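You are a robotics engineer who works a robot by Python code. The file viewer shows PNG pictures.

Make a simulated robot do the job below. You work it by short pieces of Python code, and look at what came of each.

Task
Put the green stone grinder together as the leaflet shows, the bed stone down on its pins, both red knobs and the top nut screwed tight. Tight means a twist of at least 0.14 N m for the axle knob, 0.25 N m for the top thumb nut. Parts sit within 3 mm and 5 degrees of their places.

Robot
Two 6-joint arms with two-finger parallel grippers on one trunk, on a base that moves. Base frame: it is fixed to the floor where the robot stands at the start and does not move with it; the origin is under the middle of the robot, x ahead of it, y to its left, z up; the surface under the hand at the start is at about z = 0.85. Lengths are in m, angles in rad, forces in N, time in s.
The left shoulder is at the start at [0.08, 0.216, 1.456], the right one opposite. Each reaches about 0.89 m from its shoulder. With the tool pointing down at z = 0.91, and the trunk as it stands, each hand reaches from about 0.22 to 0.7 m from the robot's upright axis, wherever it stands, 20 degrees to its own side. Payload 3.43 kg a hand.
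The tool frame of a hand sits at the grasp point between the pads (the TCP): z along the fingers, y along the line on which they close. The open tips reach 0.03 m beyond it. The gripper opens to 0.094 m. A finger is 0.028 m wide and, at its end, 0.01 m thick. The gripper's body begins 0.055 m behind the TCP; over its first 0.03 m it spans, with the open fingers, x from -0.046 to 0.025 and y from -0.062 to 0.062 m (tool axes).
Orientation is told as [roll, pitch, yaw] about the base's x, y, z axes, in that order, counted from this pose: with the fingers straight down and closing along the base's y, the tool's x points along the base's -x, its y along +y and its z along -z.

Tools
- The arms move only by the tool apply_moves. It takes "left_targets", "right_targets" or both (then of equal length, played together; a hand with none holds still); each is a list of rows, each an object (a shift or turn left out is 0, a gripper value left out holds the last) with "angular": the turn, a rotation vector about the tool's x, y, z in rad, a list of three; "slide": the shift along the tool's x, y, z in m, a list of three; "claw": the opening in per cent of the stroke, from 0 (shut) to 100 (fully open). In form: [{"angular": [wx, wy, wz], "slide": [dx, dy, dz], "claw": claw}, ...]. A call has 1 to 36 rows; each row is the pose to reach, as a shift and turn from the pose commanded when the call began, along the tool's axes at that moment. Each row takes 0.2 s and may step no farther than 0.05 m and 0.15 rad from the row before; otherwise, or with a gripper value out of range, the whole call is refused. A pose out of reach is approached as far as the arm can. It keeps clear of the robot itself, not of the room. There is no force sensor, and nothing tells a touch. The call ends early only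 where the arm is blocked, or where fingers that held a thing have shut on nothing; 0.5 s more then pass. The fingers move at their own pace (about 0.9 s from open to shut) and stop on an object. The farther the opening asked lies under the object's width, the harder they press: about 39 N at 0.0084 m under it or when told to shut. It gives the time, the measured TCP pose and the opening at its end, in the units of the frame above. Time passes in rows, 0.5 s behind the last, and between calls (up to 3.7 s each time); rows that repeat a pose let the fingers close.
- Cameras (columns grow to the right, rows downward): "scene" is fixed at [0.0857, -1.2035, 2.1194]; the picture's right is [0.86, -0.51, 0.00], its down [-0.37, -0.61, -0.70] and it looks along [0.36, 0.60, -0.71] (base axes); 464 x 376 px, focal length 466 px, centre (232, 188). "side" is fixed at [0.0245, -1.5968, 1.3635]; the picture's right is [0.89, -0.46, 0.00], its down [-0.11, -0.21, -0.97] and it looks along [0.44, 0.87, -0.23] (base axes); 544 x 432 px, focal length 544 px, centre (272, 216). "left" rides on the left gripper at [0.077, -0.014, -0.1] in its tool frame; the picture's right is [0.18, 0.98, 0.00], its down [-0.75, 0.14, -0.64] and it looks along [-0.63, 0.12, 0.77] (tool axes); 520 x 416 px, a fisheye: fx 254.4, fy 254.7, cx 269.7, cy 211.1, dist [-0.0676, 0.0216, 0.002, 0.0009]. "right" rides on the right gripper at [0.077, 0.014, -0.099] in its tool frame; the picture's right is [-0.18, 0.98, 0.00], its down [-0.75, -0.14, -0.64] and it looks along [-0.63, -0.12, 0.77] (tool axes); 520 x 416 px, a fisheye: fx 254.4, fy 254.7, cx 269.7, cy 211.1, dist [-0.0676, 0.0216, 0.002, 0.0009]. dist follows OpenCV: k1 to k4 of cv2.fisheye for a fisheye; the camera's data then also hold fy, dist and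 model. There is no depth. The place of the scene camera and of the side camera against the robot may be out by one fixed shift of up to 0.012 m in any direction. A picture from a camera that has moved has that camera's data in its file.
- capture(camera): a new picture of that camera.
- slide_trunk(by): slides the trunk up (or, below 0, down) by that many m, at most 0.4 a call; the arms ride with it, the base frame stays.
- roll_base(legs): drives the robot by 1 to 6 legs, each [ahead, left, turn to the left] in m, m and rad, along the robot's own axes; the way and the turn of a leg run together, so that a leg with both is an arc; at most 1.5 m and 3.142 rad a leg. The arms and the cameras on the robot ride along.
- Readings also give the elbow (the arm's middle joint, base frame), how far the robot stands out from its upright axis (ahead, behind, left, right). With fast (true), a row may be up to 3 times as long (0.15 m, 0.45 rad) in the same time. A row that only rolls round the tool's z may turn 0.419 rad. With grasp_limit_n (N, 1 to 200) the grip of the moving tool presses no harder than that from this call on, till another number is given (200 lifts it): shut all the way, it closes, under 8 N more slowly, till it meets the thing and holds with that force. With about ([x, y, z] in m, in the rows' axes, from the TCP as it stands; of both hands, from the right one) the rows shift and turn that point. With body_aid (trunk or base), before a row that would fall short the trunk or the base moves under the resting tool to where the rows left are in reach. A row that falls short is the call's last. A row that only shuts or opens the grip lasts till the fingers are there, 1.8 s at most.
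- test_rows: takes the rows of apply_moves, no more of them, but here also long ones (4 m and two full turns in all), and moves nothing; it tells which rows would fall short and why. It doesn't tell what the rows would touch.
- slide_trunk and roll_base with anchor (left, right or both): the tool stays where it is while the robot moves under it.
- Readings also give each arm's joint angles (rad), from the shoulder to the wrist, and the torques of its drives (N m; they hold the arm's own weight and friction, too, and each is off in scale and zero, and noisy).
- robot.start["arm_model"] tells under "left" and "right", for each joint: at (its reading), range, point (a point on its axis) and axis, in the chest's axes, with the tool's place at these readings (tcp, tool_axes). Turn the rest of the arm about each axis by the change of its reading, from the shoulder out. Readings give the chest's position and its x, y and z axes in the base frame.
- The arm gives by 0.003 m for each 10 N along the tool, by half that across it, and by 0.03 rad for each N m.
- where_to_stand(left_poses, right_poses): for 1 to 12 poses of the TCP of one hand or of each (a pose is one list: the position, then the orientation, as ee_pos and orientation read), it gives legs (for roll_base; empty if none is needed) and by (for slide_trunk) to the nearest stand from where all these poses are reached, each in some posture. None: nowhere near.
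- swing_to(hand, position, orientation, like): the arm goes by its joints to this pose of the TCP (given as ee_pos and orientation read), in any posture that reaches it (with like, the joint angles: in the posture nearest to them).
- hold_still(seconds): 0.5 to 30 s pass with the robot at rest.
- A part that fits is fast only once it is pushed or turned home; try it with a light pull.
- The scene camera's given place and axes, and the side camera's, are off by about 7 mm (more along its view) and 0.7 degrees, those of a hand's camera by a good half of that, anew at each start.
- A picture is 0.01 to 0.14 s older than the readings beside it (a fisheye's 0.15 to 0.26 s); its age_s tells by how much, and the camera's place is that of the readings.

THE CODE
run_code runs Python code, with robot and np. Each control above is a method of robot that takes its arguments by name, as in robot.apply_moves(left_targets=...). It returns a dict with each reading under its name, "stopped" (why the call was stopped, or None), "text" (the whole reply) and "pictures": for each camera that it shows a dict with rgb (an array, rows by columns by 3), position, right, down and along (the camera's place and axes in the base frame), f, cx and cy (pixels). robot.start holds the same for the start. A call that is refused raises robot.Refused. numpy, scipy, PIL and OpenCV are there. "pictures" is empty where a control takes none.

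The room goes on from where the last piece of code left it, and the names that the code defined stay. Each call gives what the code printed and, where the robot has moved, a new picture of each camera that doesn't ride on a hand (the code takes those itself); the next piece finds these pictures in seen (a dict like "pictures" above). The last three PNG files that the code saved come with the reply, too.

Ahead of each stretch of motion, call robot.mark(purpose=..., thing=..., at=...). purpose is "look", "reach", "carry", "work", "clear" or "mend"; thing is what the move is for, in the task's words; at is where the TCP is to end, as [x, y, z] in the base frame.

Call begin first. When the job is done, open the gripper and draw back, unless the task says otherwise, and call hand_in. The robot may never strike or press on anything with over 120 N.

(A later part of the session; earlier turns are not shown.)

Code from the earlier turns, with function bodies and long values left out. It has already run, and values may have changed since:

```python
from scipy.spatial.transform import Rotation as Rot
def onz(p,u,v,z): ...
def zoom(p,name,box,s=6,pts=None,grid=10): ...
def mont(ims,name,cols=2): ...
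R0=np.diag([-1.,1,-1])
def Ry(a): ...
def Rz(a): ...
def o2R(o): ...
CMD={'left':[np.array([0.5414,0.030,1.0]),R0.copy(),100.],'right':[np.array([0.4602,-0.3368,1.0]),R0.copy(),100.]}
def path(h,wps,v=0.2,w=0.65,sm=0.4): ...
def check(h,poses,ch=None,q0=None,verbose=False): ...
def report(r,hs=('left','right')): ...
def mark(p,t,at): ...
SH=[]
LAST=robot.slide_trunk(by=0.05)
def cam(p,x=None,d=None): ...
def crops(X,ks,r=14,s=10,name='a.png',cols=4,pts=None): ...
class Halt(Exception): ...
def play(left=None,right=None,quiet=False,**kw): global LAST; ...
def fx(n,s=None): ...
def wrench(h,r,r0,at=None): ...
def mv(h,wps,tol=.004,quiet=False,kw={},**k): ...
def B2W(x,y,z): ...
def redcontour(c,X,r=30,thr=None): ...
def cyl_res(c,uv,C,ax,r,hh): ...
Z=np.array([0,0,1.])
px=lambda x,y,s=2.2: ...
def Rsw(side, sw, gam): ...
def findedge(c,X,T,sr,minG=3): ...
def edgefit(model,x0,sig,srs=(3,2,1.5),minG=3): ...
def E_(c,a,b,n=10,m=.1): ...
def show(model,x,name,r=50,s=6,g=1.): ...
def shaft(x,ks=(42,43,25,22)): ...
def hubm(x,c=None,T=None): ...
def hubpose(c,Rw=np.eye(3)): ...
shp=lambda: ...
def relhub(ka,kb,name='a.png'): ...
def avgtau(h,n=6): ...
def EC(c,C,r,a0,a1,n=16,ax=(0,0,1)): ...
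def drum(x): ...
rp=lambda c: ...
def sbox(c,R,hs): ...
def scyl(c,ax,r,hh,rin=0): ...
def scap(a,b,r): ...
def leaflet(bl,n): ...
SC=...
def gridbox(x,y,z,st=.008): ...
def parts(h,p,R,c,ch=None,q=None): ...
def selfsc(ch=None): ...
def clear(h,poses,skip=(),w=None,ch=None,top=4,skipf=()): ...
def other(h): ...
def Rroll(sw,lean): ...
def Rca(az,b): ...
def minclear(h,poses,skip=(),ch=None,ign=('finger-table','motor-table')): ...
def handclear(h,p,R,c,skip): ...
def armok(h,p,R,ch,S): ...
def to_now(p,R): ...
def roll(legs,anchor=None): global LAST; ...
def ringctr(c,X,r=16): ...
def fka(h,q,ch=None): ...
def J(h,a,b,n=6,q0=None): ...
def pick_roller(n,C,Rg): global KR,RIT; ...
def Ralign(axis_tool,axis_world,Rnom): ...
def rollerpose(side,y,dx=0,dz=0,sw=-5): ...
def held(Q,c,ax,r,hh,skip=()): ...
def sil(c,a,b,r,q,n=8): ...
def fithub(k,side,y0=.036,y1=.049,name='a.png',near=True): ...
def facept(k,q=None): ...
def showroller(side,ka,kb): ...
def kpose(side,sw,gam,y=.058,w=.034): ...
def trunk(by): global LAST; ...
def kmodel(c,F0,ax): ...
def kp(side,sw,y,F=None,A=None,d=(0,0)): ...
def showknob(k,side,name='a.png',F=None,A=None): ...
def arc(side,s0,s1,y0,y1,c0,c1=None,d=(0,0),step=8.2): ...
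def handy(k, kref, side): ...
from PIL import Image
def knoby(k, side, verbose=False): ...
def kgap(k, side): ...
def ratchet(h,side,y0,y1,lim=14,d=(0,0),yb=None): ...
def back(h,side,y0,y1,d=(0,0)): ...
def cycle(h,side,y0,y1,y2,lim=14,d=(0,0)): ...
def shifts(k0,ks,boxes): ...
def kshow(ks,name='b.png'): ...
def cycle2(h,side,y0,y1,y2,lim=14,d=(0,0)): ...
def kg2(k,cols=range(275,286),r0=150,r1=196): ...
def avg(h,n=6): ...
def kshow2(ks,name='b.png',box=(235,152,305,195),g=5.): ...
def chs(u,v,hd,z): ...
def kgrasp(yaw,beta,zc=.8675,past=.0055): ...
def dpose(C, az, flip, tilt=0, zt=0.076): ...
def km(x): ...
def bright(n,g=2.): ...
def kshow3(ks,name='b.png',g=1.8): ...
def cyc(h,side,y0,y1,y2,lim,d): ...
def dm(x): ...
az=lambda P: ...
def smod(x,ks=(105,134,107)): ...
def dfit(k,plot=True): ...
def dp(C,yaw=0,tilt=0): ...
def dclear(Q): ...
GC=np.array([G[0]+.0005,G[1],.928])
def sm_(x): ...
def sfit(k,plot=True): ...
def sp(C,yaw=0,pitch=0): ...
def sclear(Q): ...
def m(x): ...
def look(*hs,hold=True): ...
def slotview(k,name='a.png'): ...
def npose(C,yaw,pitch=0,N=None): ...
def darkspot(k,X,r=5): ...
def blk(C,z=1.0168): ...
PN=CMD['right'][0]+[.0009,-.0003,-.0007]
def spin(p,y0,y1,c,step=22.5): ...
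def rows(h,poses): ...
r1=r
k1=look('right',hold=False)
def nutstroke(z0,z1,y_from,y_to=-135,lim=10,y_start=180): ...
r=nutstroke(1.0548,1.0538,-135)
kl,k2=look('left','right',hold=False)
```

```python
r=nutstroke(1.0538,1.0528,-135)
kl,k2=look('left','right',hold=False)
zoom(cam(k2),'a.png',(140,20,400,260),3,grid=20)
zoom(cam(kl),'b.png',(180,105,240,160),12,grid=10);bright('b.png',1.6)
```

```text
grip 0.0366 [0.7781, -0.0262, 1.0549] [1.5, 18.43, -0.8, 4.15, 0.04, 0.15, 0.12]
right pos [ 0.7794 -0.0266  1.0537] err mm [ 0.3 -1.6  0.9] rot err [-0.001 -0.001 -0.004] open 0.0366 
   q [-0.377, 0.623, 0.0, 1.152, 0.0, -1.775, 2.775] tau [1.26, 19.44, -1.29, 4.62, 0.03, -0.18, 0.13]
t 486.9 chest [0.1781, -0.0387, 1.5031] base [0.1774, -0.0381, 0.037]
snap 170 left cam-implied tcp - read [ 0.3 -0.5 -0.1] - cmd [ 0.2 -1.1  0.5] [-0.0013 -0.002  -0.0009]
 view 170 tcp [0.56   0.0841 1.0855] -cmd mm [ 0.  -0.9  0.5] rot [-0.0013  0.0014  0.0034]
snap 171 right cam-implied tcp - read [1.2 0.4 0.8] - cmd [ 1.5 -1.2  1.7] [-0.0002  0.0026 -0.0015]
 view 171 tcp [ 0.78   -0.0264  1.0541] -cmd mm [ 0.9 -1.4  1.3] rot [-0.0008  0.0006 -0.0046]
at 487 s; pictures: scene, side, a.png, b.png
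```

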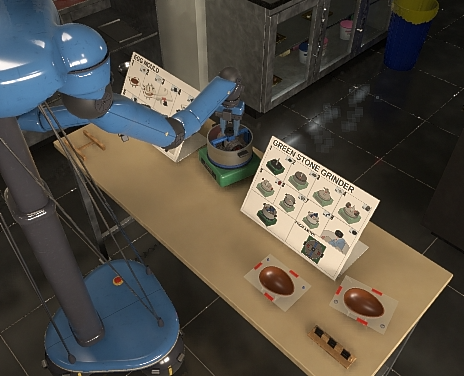

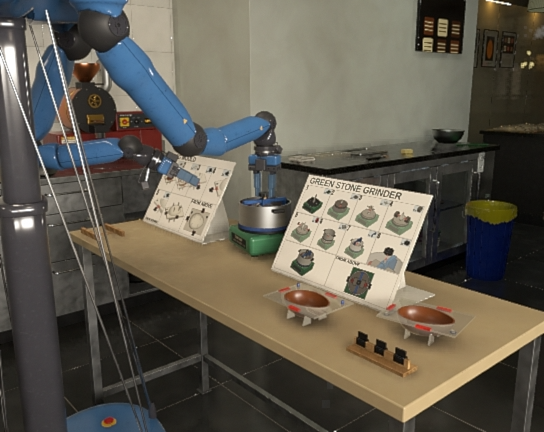

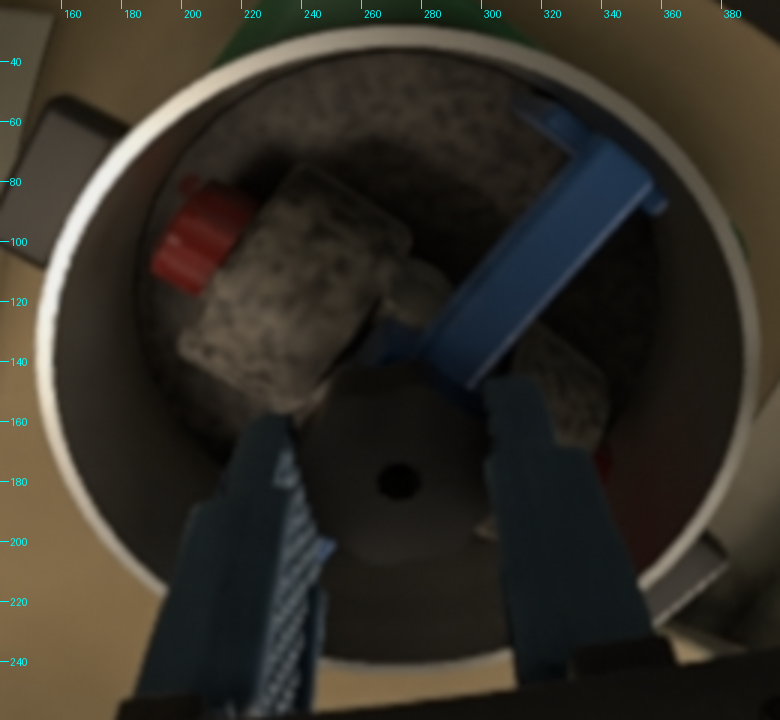

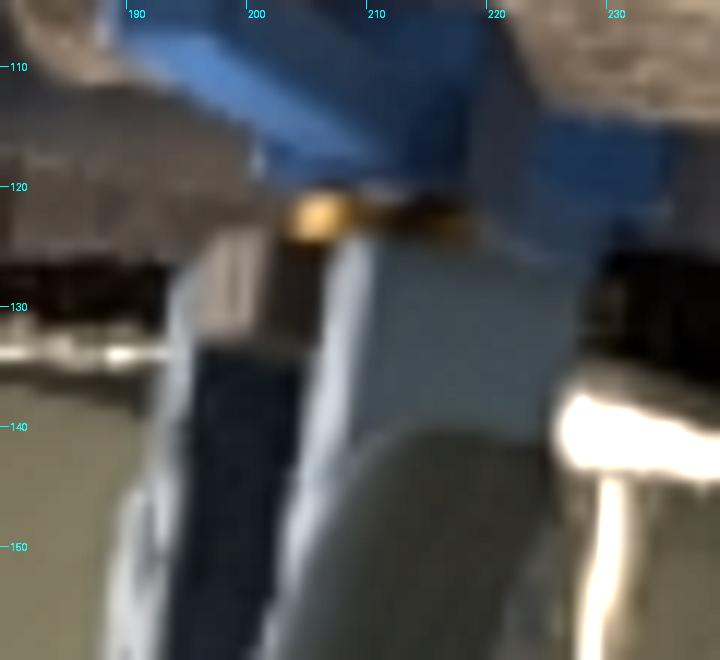

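```python
r=nutstroke(1.0525,1.052,-135,y_to=70,lim=12)
yaw=70;pb=CMD['right'][0];w0=.0366
def tight(r): return r['right_opening']>w0+.0008 or r['right_joint torques'][6]>.48
while not tight(r) and yaw>-130:
    y2=max(yaw-35,-140);r=play(right=spin(pb,yaw,y2,0),quiet=True);yaw=y2
    print(yaw,r['right_opening'],r['right_joint torques'][6],round(Rot.from_matrix(o2R(r['right_orientation'])@CMD['right'][1].T).as_rotvec()[2],4))
kl,k2=look('left','right');report(LAST,['right'])
zoom(cam(k2),'a.png',(140,20,400,260),3,grid=20);bright('a.png',1.5)
zoom(cam(kl),'b.png',(180,105,240,160),12,grid=10);bright('b.png',1.6)
```

```text
grip 0.0366 [0.7791, -0.0257, 1.0529] [2.22, 18.9, -0.8, 4.21, -0.28, -0.52, 0.13]
right pos [ 0.7795 -0.0253  1.0525] err mm [ 0.4 -0.3  0.5] rot err [ 0.002 -0.001 -0.003] open 0.0366 
   q [-0.377, 0.621, 0.0, 1.152, 0.002, -1.772, -0.806] tau [2.84, 17.73, -0.68, 4.29, -0.3, -0.58, 0.21]
t 494.1 chest [0.1779, -0.0386, 1.5024] base [0.1775, -0.0381, 0.037]
35 0.0366 0.13 -0.0039
0 0.0366 0.21 -0.002
-35 0.0366 0.19 0.0009
-70 0.0366 0.09 -0.0053
-105 0.0366 0.04 0.0006
-140 0.0366 0.19 -0.0065
snap 172 left cam-implied tcp - read [ 0.5 -1.1 -1.2] - cmd [ 0.6 -1.   0.4] [-0.0013 -0.0016 -0.001 ]
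 view 172 tcp [0.5603 0.0845 1.086 ] -cmd mm [ 0.3 -0.5  1. ] rot [-0.0013  0.0015  0.0033]
snap 173 right cam-implied tcp - read [ 2.3 -0.2  0.3] - cmd [ 3.  -1.2  0.3] [-0.0018 -0.0003  0.001 ]
 view 173 tcp [ 0.7809 -0.0261  1.0521] -cmd mm [ 1.9 -1.1  0.1] rot [-0.0021  0.0028 -0.0041]
right pos [ 0.7798 -0.026   1.052 ] err mm [ 0.7 -1.   0. ] rot err [-0.001  0.003 -0.005] open 0.0366 
   q [-0.377, 0.623, 0.0, 1.147, 0.0, -1.772, 2.861] tau [1.84, 24.13, -1.01, 7.07, -0.14, 0.15, 0.05]
t 501.0 chest [0.1781, -0.038, 1.5035] base [0.1774, -0.0381, 0.037]
at 501 s; pictures: scene, side, a.png, b.png
```

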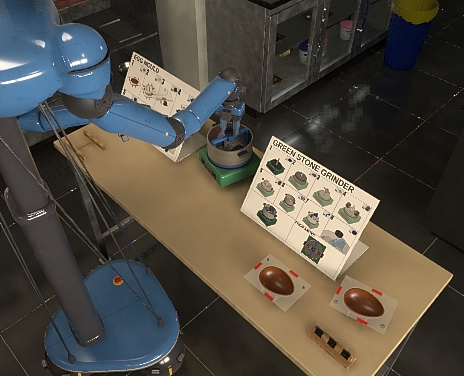

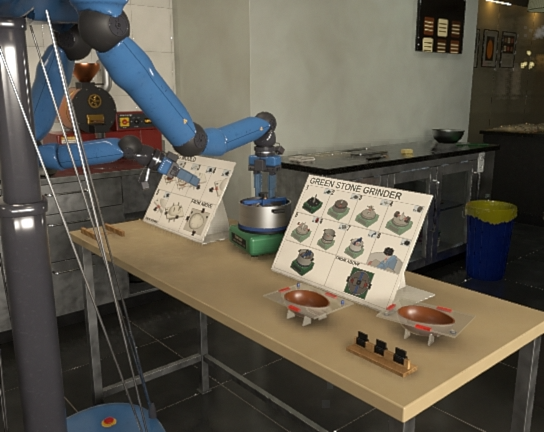

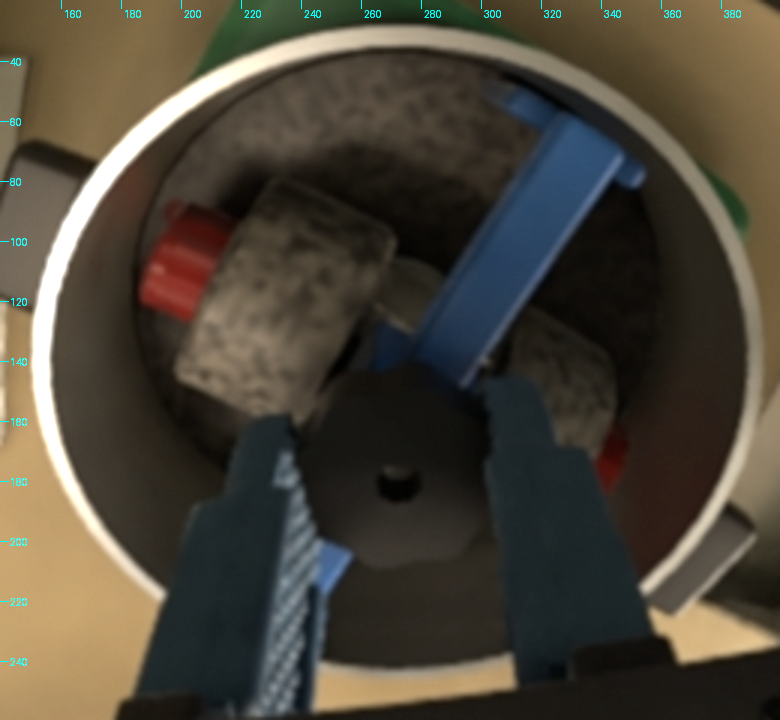

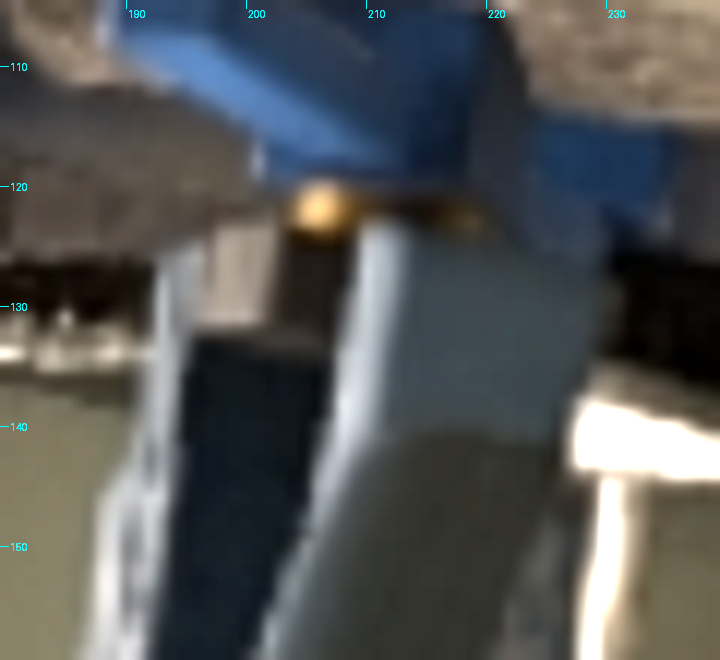

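```python
r=nutstroke(1.052,1.051,-140,y_to=135,lim=12,y_start=175)
yaw=135;pb=CMD['right'][0]
while not tight(r) and yaw>-130:
    y2=max(yaw-38,-140);r=play(right=spin(pb,yaw,y2,0),quiet=True);yaw=y2
    print(yaw,r['right_opening'],r['right_joint torques'][6],round(Rot.from_matrix(o2R(r['right_orientation'])@CMD['right'][1].T).as_rotvec()[2],4))
kl,k2=look('left','right');report(LAST,['right'])
zoom(cam(k2),'a.png',(140,20,400,260),3,grid=20,pts=blk(np.array([.7795,-.026])));bright('a.png',1.5)
zoom(cam(kl),'b.png',(180,105,240,160),12,grid=10);bright('b.png',1.6)
```

```text
grip 0.0366 [0.7776, -0.025, 1.0525] [2.31, 17.89, -1.03, 3.74, -0.36, -0.3, 0.14]
right pos [ 0.7777 -0.0248  1.0524] err mm [-1.4  0.2  1.4] rot err [-0.001  0.004 -0.004] open 0.0366 
   q [-0.377, 0.623, 0.0, 1.15, 0.002, -1.775, -1.937] tau [2.47, 18.54, -0.58, 3.88, -0.32, -0.58, 0.2]
t 508.0 chest [0.178, -0.0375, 1.5035] base [0.1775, -0.0381, 0.037]
97 0.0366 0.23 -0.002
59 0.0366 0.22 -0.0077
21 0.0366 0.25 -0.0035
-17 0.0366 0.45 0.0047
-55 0.0389 0.38 0.0029
snap 174 left cam-implied tcp - read [ 0.8 -1.4 -1.2] - cmd [ 0.4 -1.1  0.5] [-0.0023 -0.0015 -0.0017]
 view 174 tcp [0.56   0.0846 1.0861] -cmd mm [-0.  -0.4  1.1] rot [-0.0008  0.0014  0.0037]
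snap 175 right cam-implied tcp - read [0.2 0.2 0.8] - cmd [ 0.4 -0.1  2.3] [ 0.0001 -0.0017 -0.    ]
 view 175 tcp [ 0.7794 -0.0252  1.0529] -cmd mm [ 0.3 -0.2  1.9] rot [-0.0036 -0.001   0.0019]
right pos [ 0.7793 -0.0253  1.0525] err mm [ 0.2 -0.3  1.5] rot err [-0.004 -0.     0.002] open 0.0389 
   q [-0.379, 0.623, 0.0, 1.148, -0.002, -1.772, 1.374] tau [1.36, 21.79, -0.63, 5.5, -0.04, -0.03, 0.37]
t 513.2 chest [0.1773, -0.0384, 1.5024] base [0.1774, -0.0381, 0.037]
at 513 s; pictures: scene, side, a.png, b.png
```

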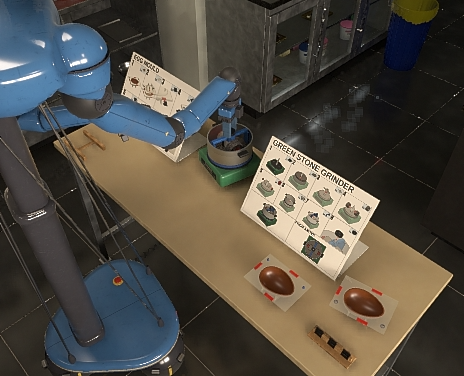

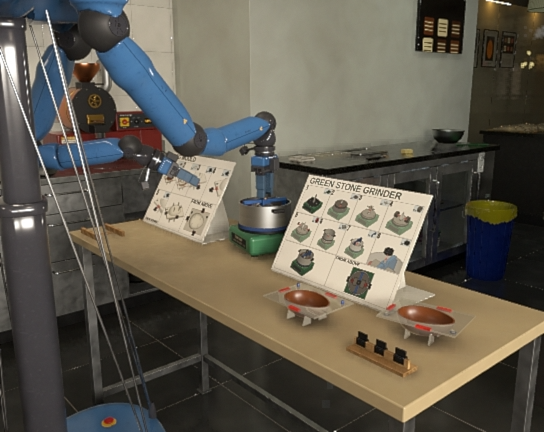

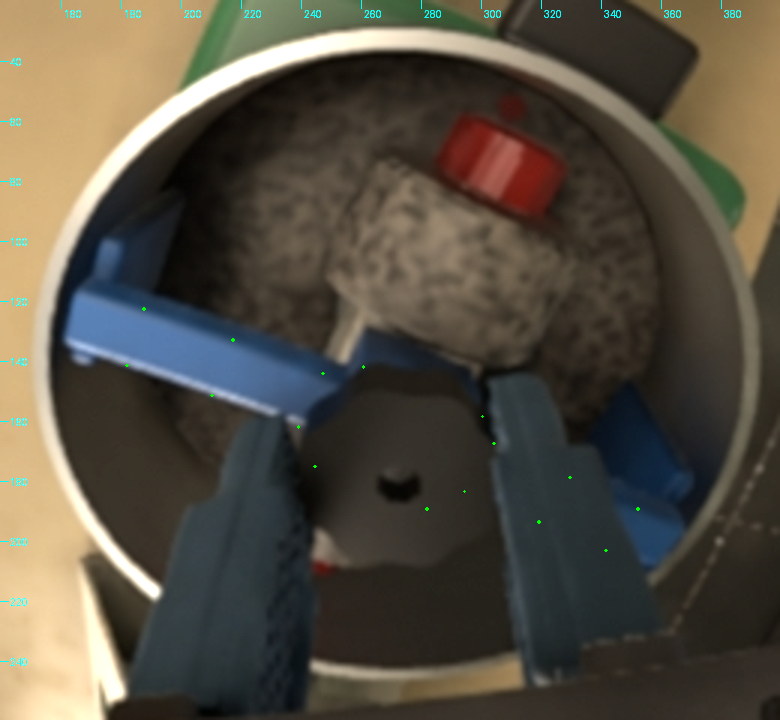

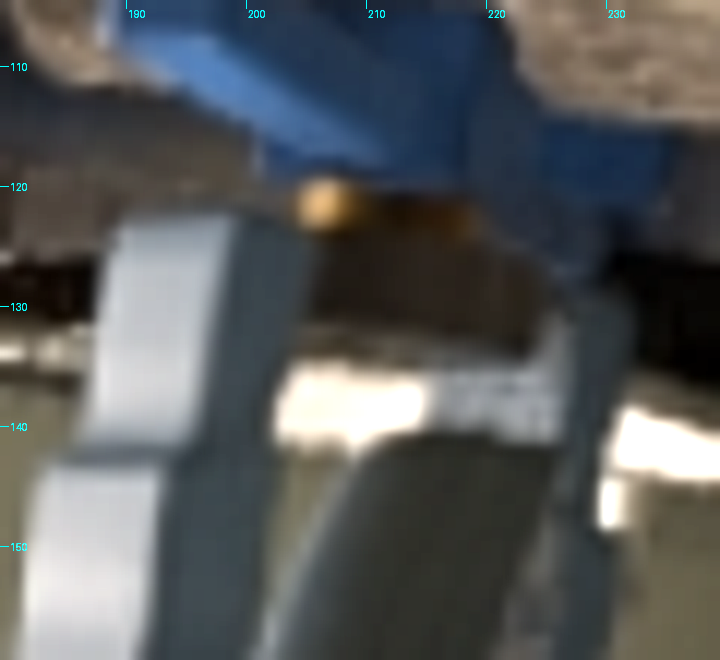

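```python
for i in range(9):
    y2=yaw-5;r=play(right=[(pb,Rz(yaw-2.5)@R0,0),(pb,Rz(y2)@R0,0)],quiet=True,grasp_limit_n=26);yaw=y2
    e=Rot.from_matrix(o2R(r['right_orientation'])@CMD['right'][1].T).as_rotvec()[2]
    print(yaw,r['right_opening'],r['right_joint torques'][6],round(e,4))
    if r['right_joint torques'][6]>.68: break
kl,k2=look('left','right');report(LAST,['right'])
zoom(cam(k2),'a.png',(140,0,400,260),3,grid=20,pts=blk(np.array([.7795,-.026])));bright('a.png',1.5)
mont([zoom(cam(k),None,(130,0,330,160),4,grid=20) for k in(157,kl)],'b.png');bright('b.png',1.4)
```

```text
-60 0.0381 0.4 0.0072
-65 0.0374 0.25 -0.0055
-70 0.0364 0.26 0.0027
-75 0.0364 0.88 0.024
snap 176 left cam-implied tcp - read [-0.9 -0.5 -0.4] - cmd [-0.2 -1.   0.5] [-0.0012 -0.0013  0.0021]
 view 176 tcp [0.5602 0.0842 1.0857] -cmd mm [ 0.2 -0.8  0.7] rot [-0.0014  0.0007  0.0018]
snap 177 right cam-implied tcp - read [ 2.1 -0.4  0.5] - cmd [ 1.5 -0.5  1.6] [ 0.0002 -0.003  -0.0012]
 view 177 tcp [ 0.7796 -0.0252  1.0523] -cmd mm [ 0.5 -0.2  1.3] rot [-0.0018 -0.002   0.0204]
right pos [ 0.7785 -0.025   1.0521] err mm [-0.6 -0.   1.1] rot err [-0.002 -0.001  0.021] open 0.0363 
   q [-0.377, 0.623, 0.0, 1.147, -0.002, -1.768, 1.703] tau [2.58, 17.49, -0.61, 5.24, -0.1, 0.14, 0.84]
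t 518.0 chest [0.1776, -0.0388, 1.5034] base [0.1774, -0.0381, 0.037]
at 518 s; pictures: scene, side, a.png, b.png
```

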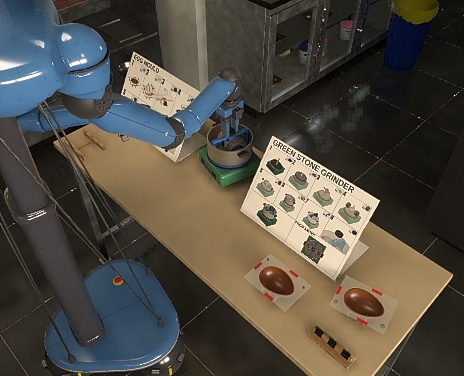

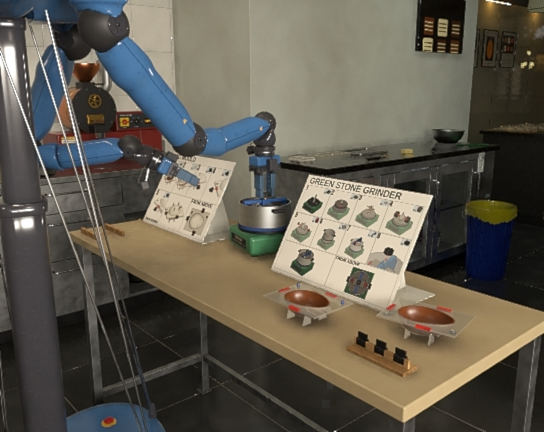

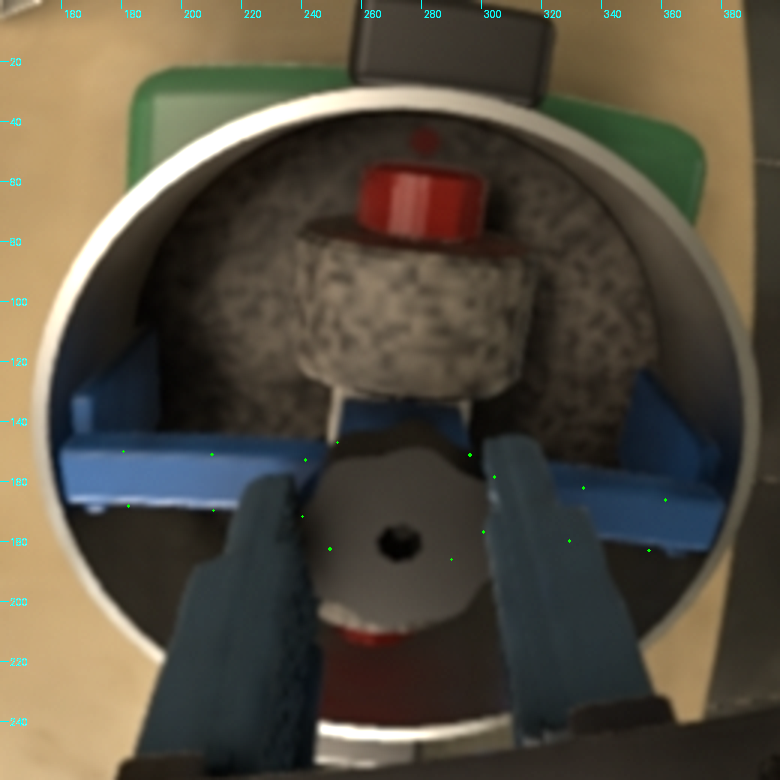

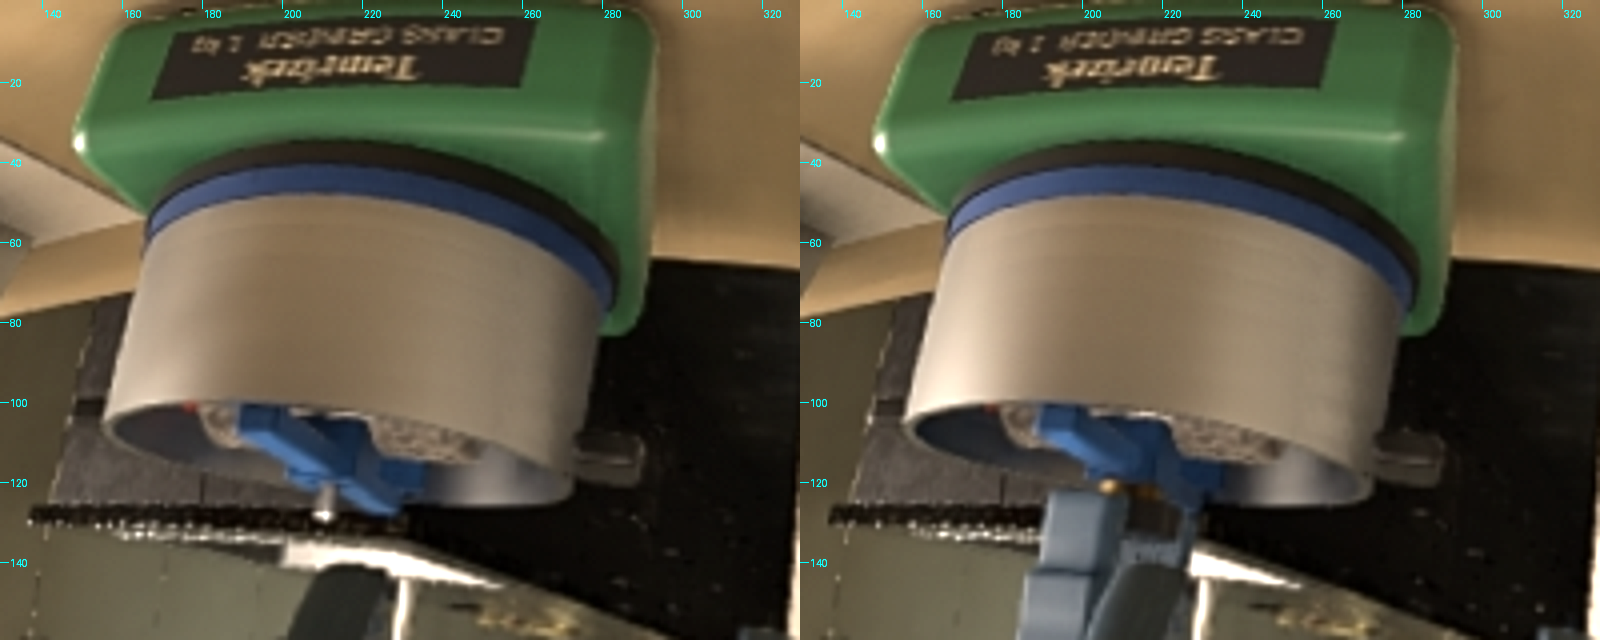

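```python
SC['nut']=scyl([.779,-.0256,1.026],Z,.021,.0095)
pe=np.array([.56,-.17,1.12]);Re=Rz(5)@Ry(-50)@R0;Rq=CMD['right'][1]
mark('clear','top thumb nut',pe);play(right=[(pb,Rq,62)],quiet=True,grasp_limit_n=200)
W=[(pb+Z*.04,Rq,66,.1),([.68,-.09,1.11],Ry(-25)@Rz(-40)@R0,75),(pe,Re,80)]
Q=path('right',W);other('right');m_=check('right',Q);print(len(Q),m_,clear('right',Q,top=7))
assert m_[0]>0
r=mv('right',W)
kl,kr=look('left','right')
mont([Image.fromarray(SH[k]['rgb']).rotate(180).resize((936,749),Image.LANCZOS) for k in(kl,kr)],'a.png');bright('a.png',1.25)
S={n:robot.capture(camera=n)['pictures'][n] for n in('scene','side')}
for n in S: S[n]['rgb']=avg(n).astype(np.uint8)
crops(GC+Z*.04,[fx('scene',S),fx('side',S)],r=48,s=8,name='b.png',cols=2,pts=np.zeros((0,3)));bright('b.png',1.3)
mont([Image.fromarray(np.asarray(a_).astype(np.uint8)).resize((928,752),Image.LANCZOS) for a_ in(robot.start['pictures']['scene']['rgb'],S['scene']['rgb'])],'c.png')
```

```text
17 (np.float64(0.088), np.float64(0.15), array([-0.4203, -0.5473,  0.    ,  2.4773, -0.3139, -1.112 ,  0.387 ])) finger-nut 8@0, finger-scr 12@0, finger-scrb 15@0, finger-shaft 25@0, finger-stud 26@0, finger-rollerR 28@0, finger-rollerL 29@0
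right pos [ 0.5566 -0.17    1.1221] err mm [-3.4 -0.   2.1] rot err [-0.003 -0.002 -0.   ] open 0.0731 
   q [-0.428, -0.553, 0.0, 2.485, -0.323, -1.117, 0.393] tau [1.33, 0.25, -0.98, 6.23, -0.3, 0.61, 0.18]
t 522.5 chest [0.1781, -0.0389, 1.5034] base [0.1775, -0.0381, 0.037]
snap 178 left cam-implied tcp - read [-0.8 -0.5 -0.4] - cmd [ 0.2 -1.2  0.5] [-0.001  -0.001   0.0001]
 view 178 tcp [0.5606 0.084  1.0857] -cmd mm [ 0.6 -1.   0.7] rot [-0.0013  0.0008  0.0028]
snap 179 right cam-implied tcp - read [ 2.2 -0.8 -1.2] - cmd [-0.9 -0.7  0.6] [-0.0004  0.0005 -0.0005]
 view 179 tcp [ 0.558  -0.1703  1.1212] -cmd mm [-2.  -0.3  1.2] rot [-0.0027 -0.0003 -0.0006]
at 523 s; pictures: scene, side, a.png, b.png, c.png
```

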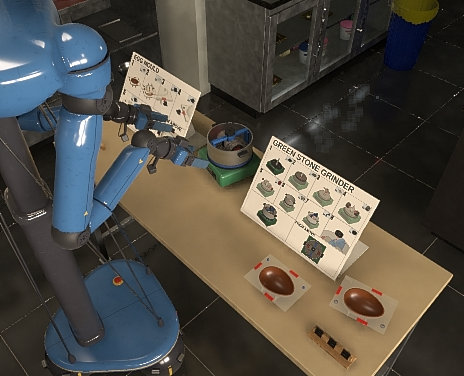

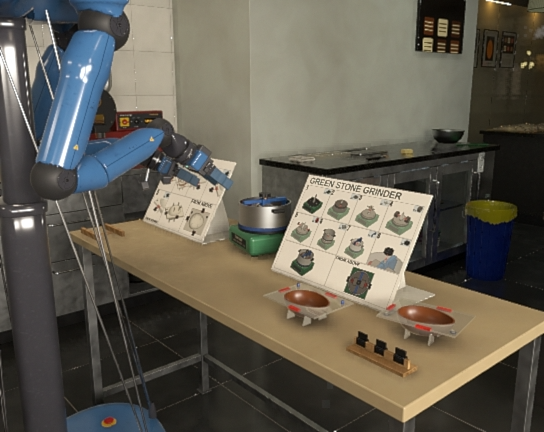

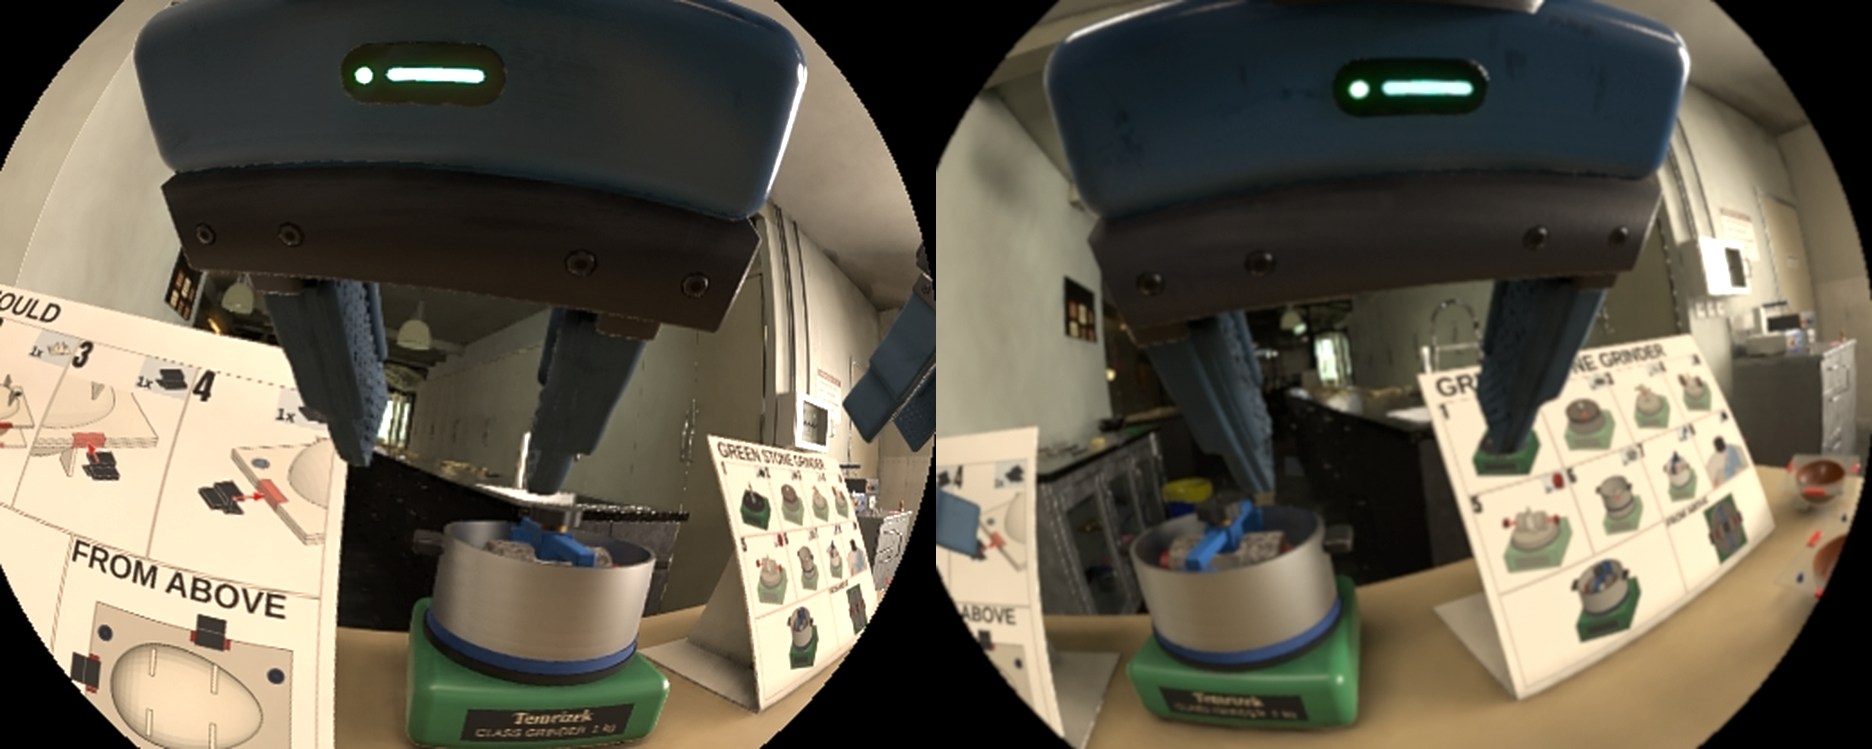

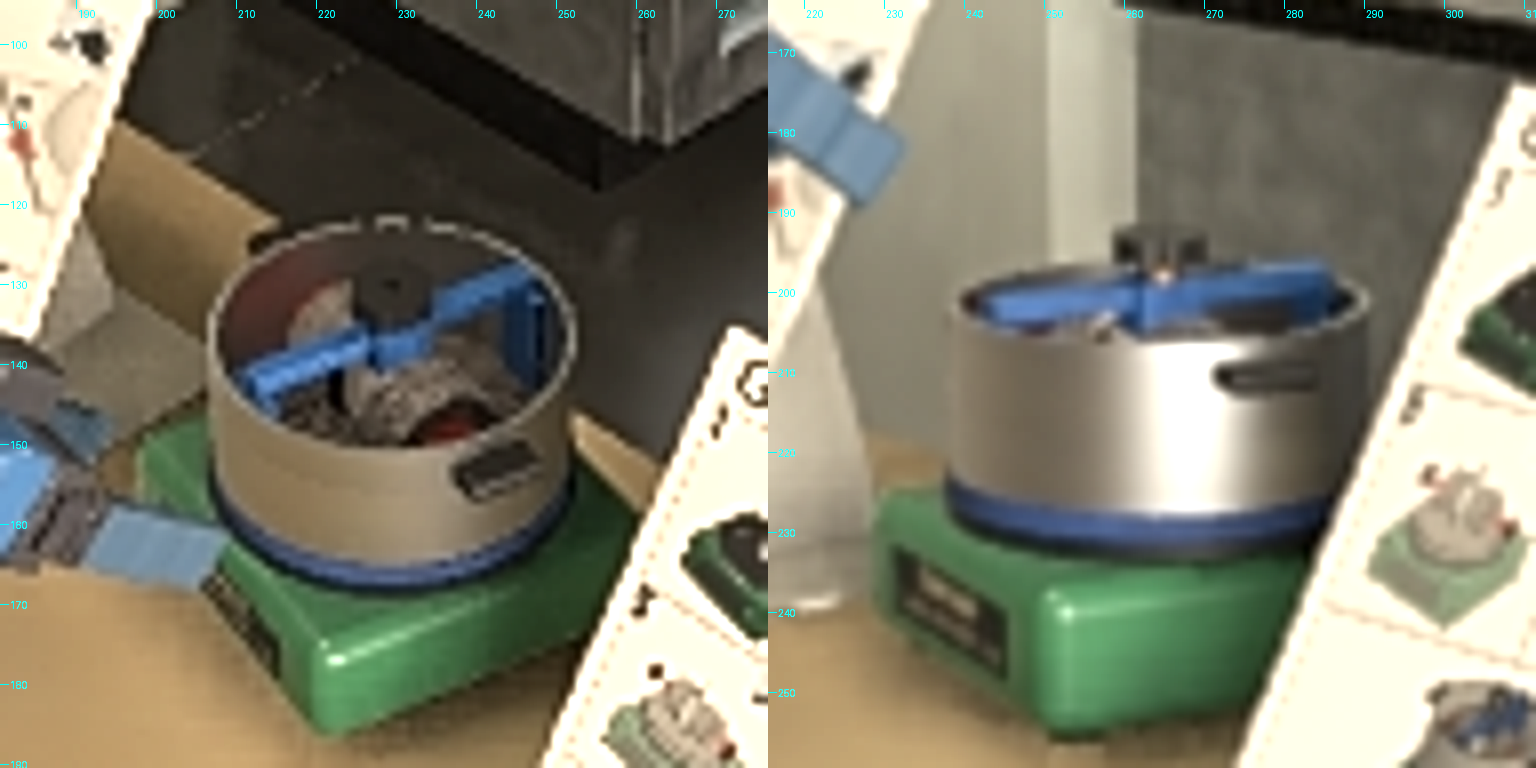

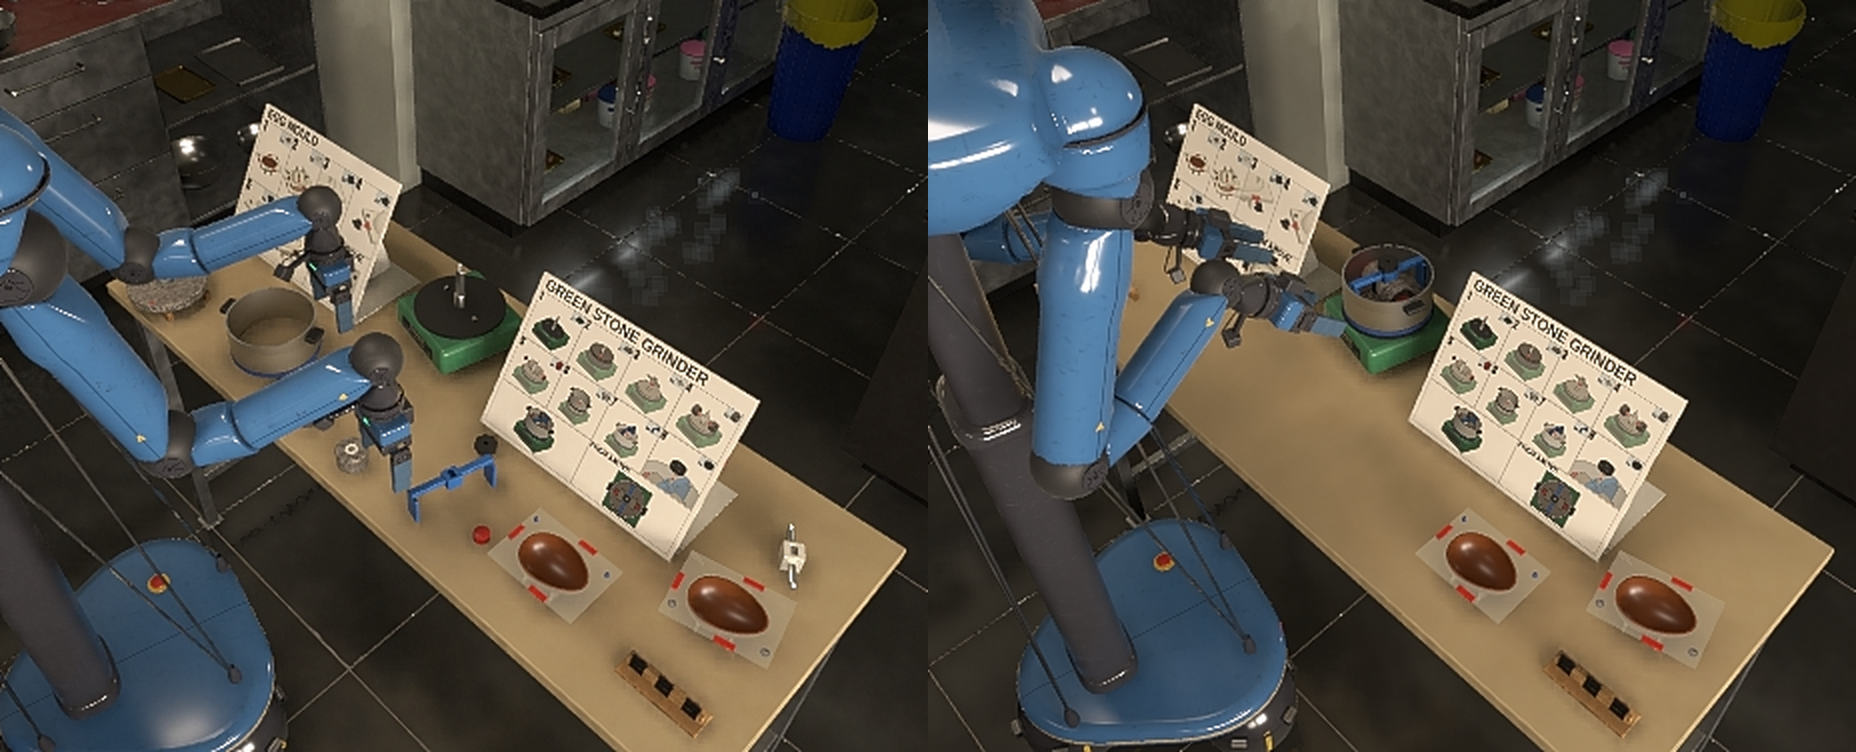

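```python
for k in(173,175,177):
    c=cam(k);a0={173:-140,175:-55,177:-74}[k]+180
    def m(x): return [EC(c,np.array([x[0],x[1],x[2]]),r_,a0-110,a0+110,40) for r_ in(.0823,.0861)]+[EC(c,np.array([x[0],x[1],x[2]]),r_,a0+168,a0+190,6) for r_ in(.0823,.0861)]
    x,sd,rms,n=edgefit(m,[.779,-.0256,1.006],[.003,.003,.003]);t,R=cam(k)['T']
    print(k,'drum rim centre - nut axis (mm)',np.round((x[:2]-(t+R@[0,0,.046])[:2])*1e3,1),'rim z',round(x[2],4),rms)
c=cam(177);ang=lambda a,b:np.degrees(np.arctan((b-a)[1]/(b-a)[0]))
print('scraper',ang(onz(c,166,167,1.013),onz(c,374,182,1.013)),'handle',ang(onz(c,260,27,1.0),onz(c,317,34.5,1.0)),'base',ang(onz(c,200,21.5,.915),onz(c,358,37,.915)))
```

```text
173 drum rim centre - nut axis (mm) [ 0.3 -0.2] rim z 1.006 0.39
175 drum rim centre - nut axis (mm) [ 0.  -0.5] rim z 1.0063 0.34
177 drum rim centre - nut axis (mm) [-0.2 -0.3] rim z 1.006 0.4
scraper 0.9478056262096887 handle -0.45960523169695733 base 0.5231118847741388
at 523 s; pictures: none, as the robot has not moved
```

Request:
hand_in()

```text
Handed in.
```

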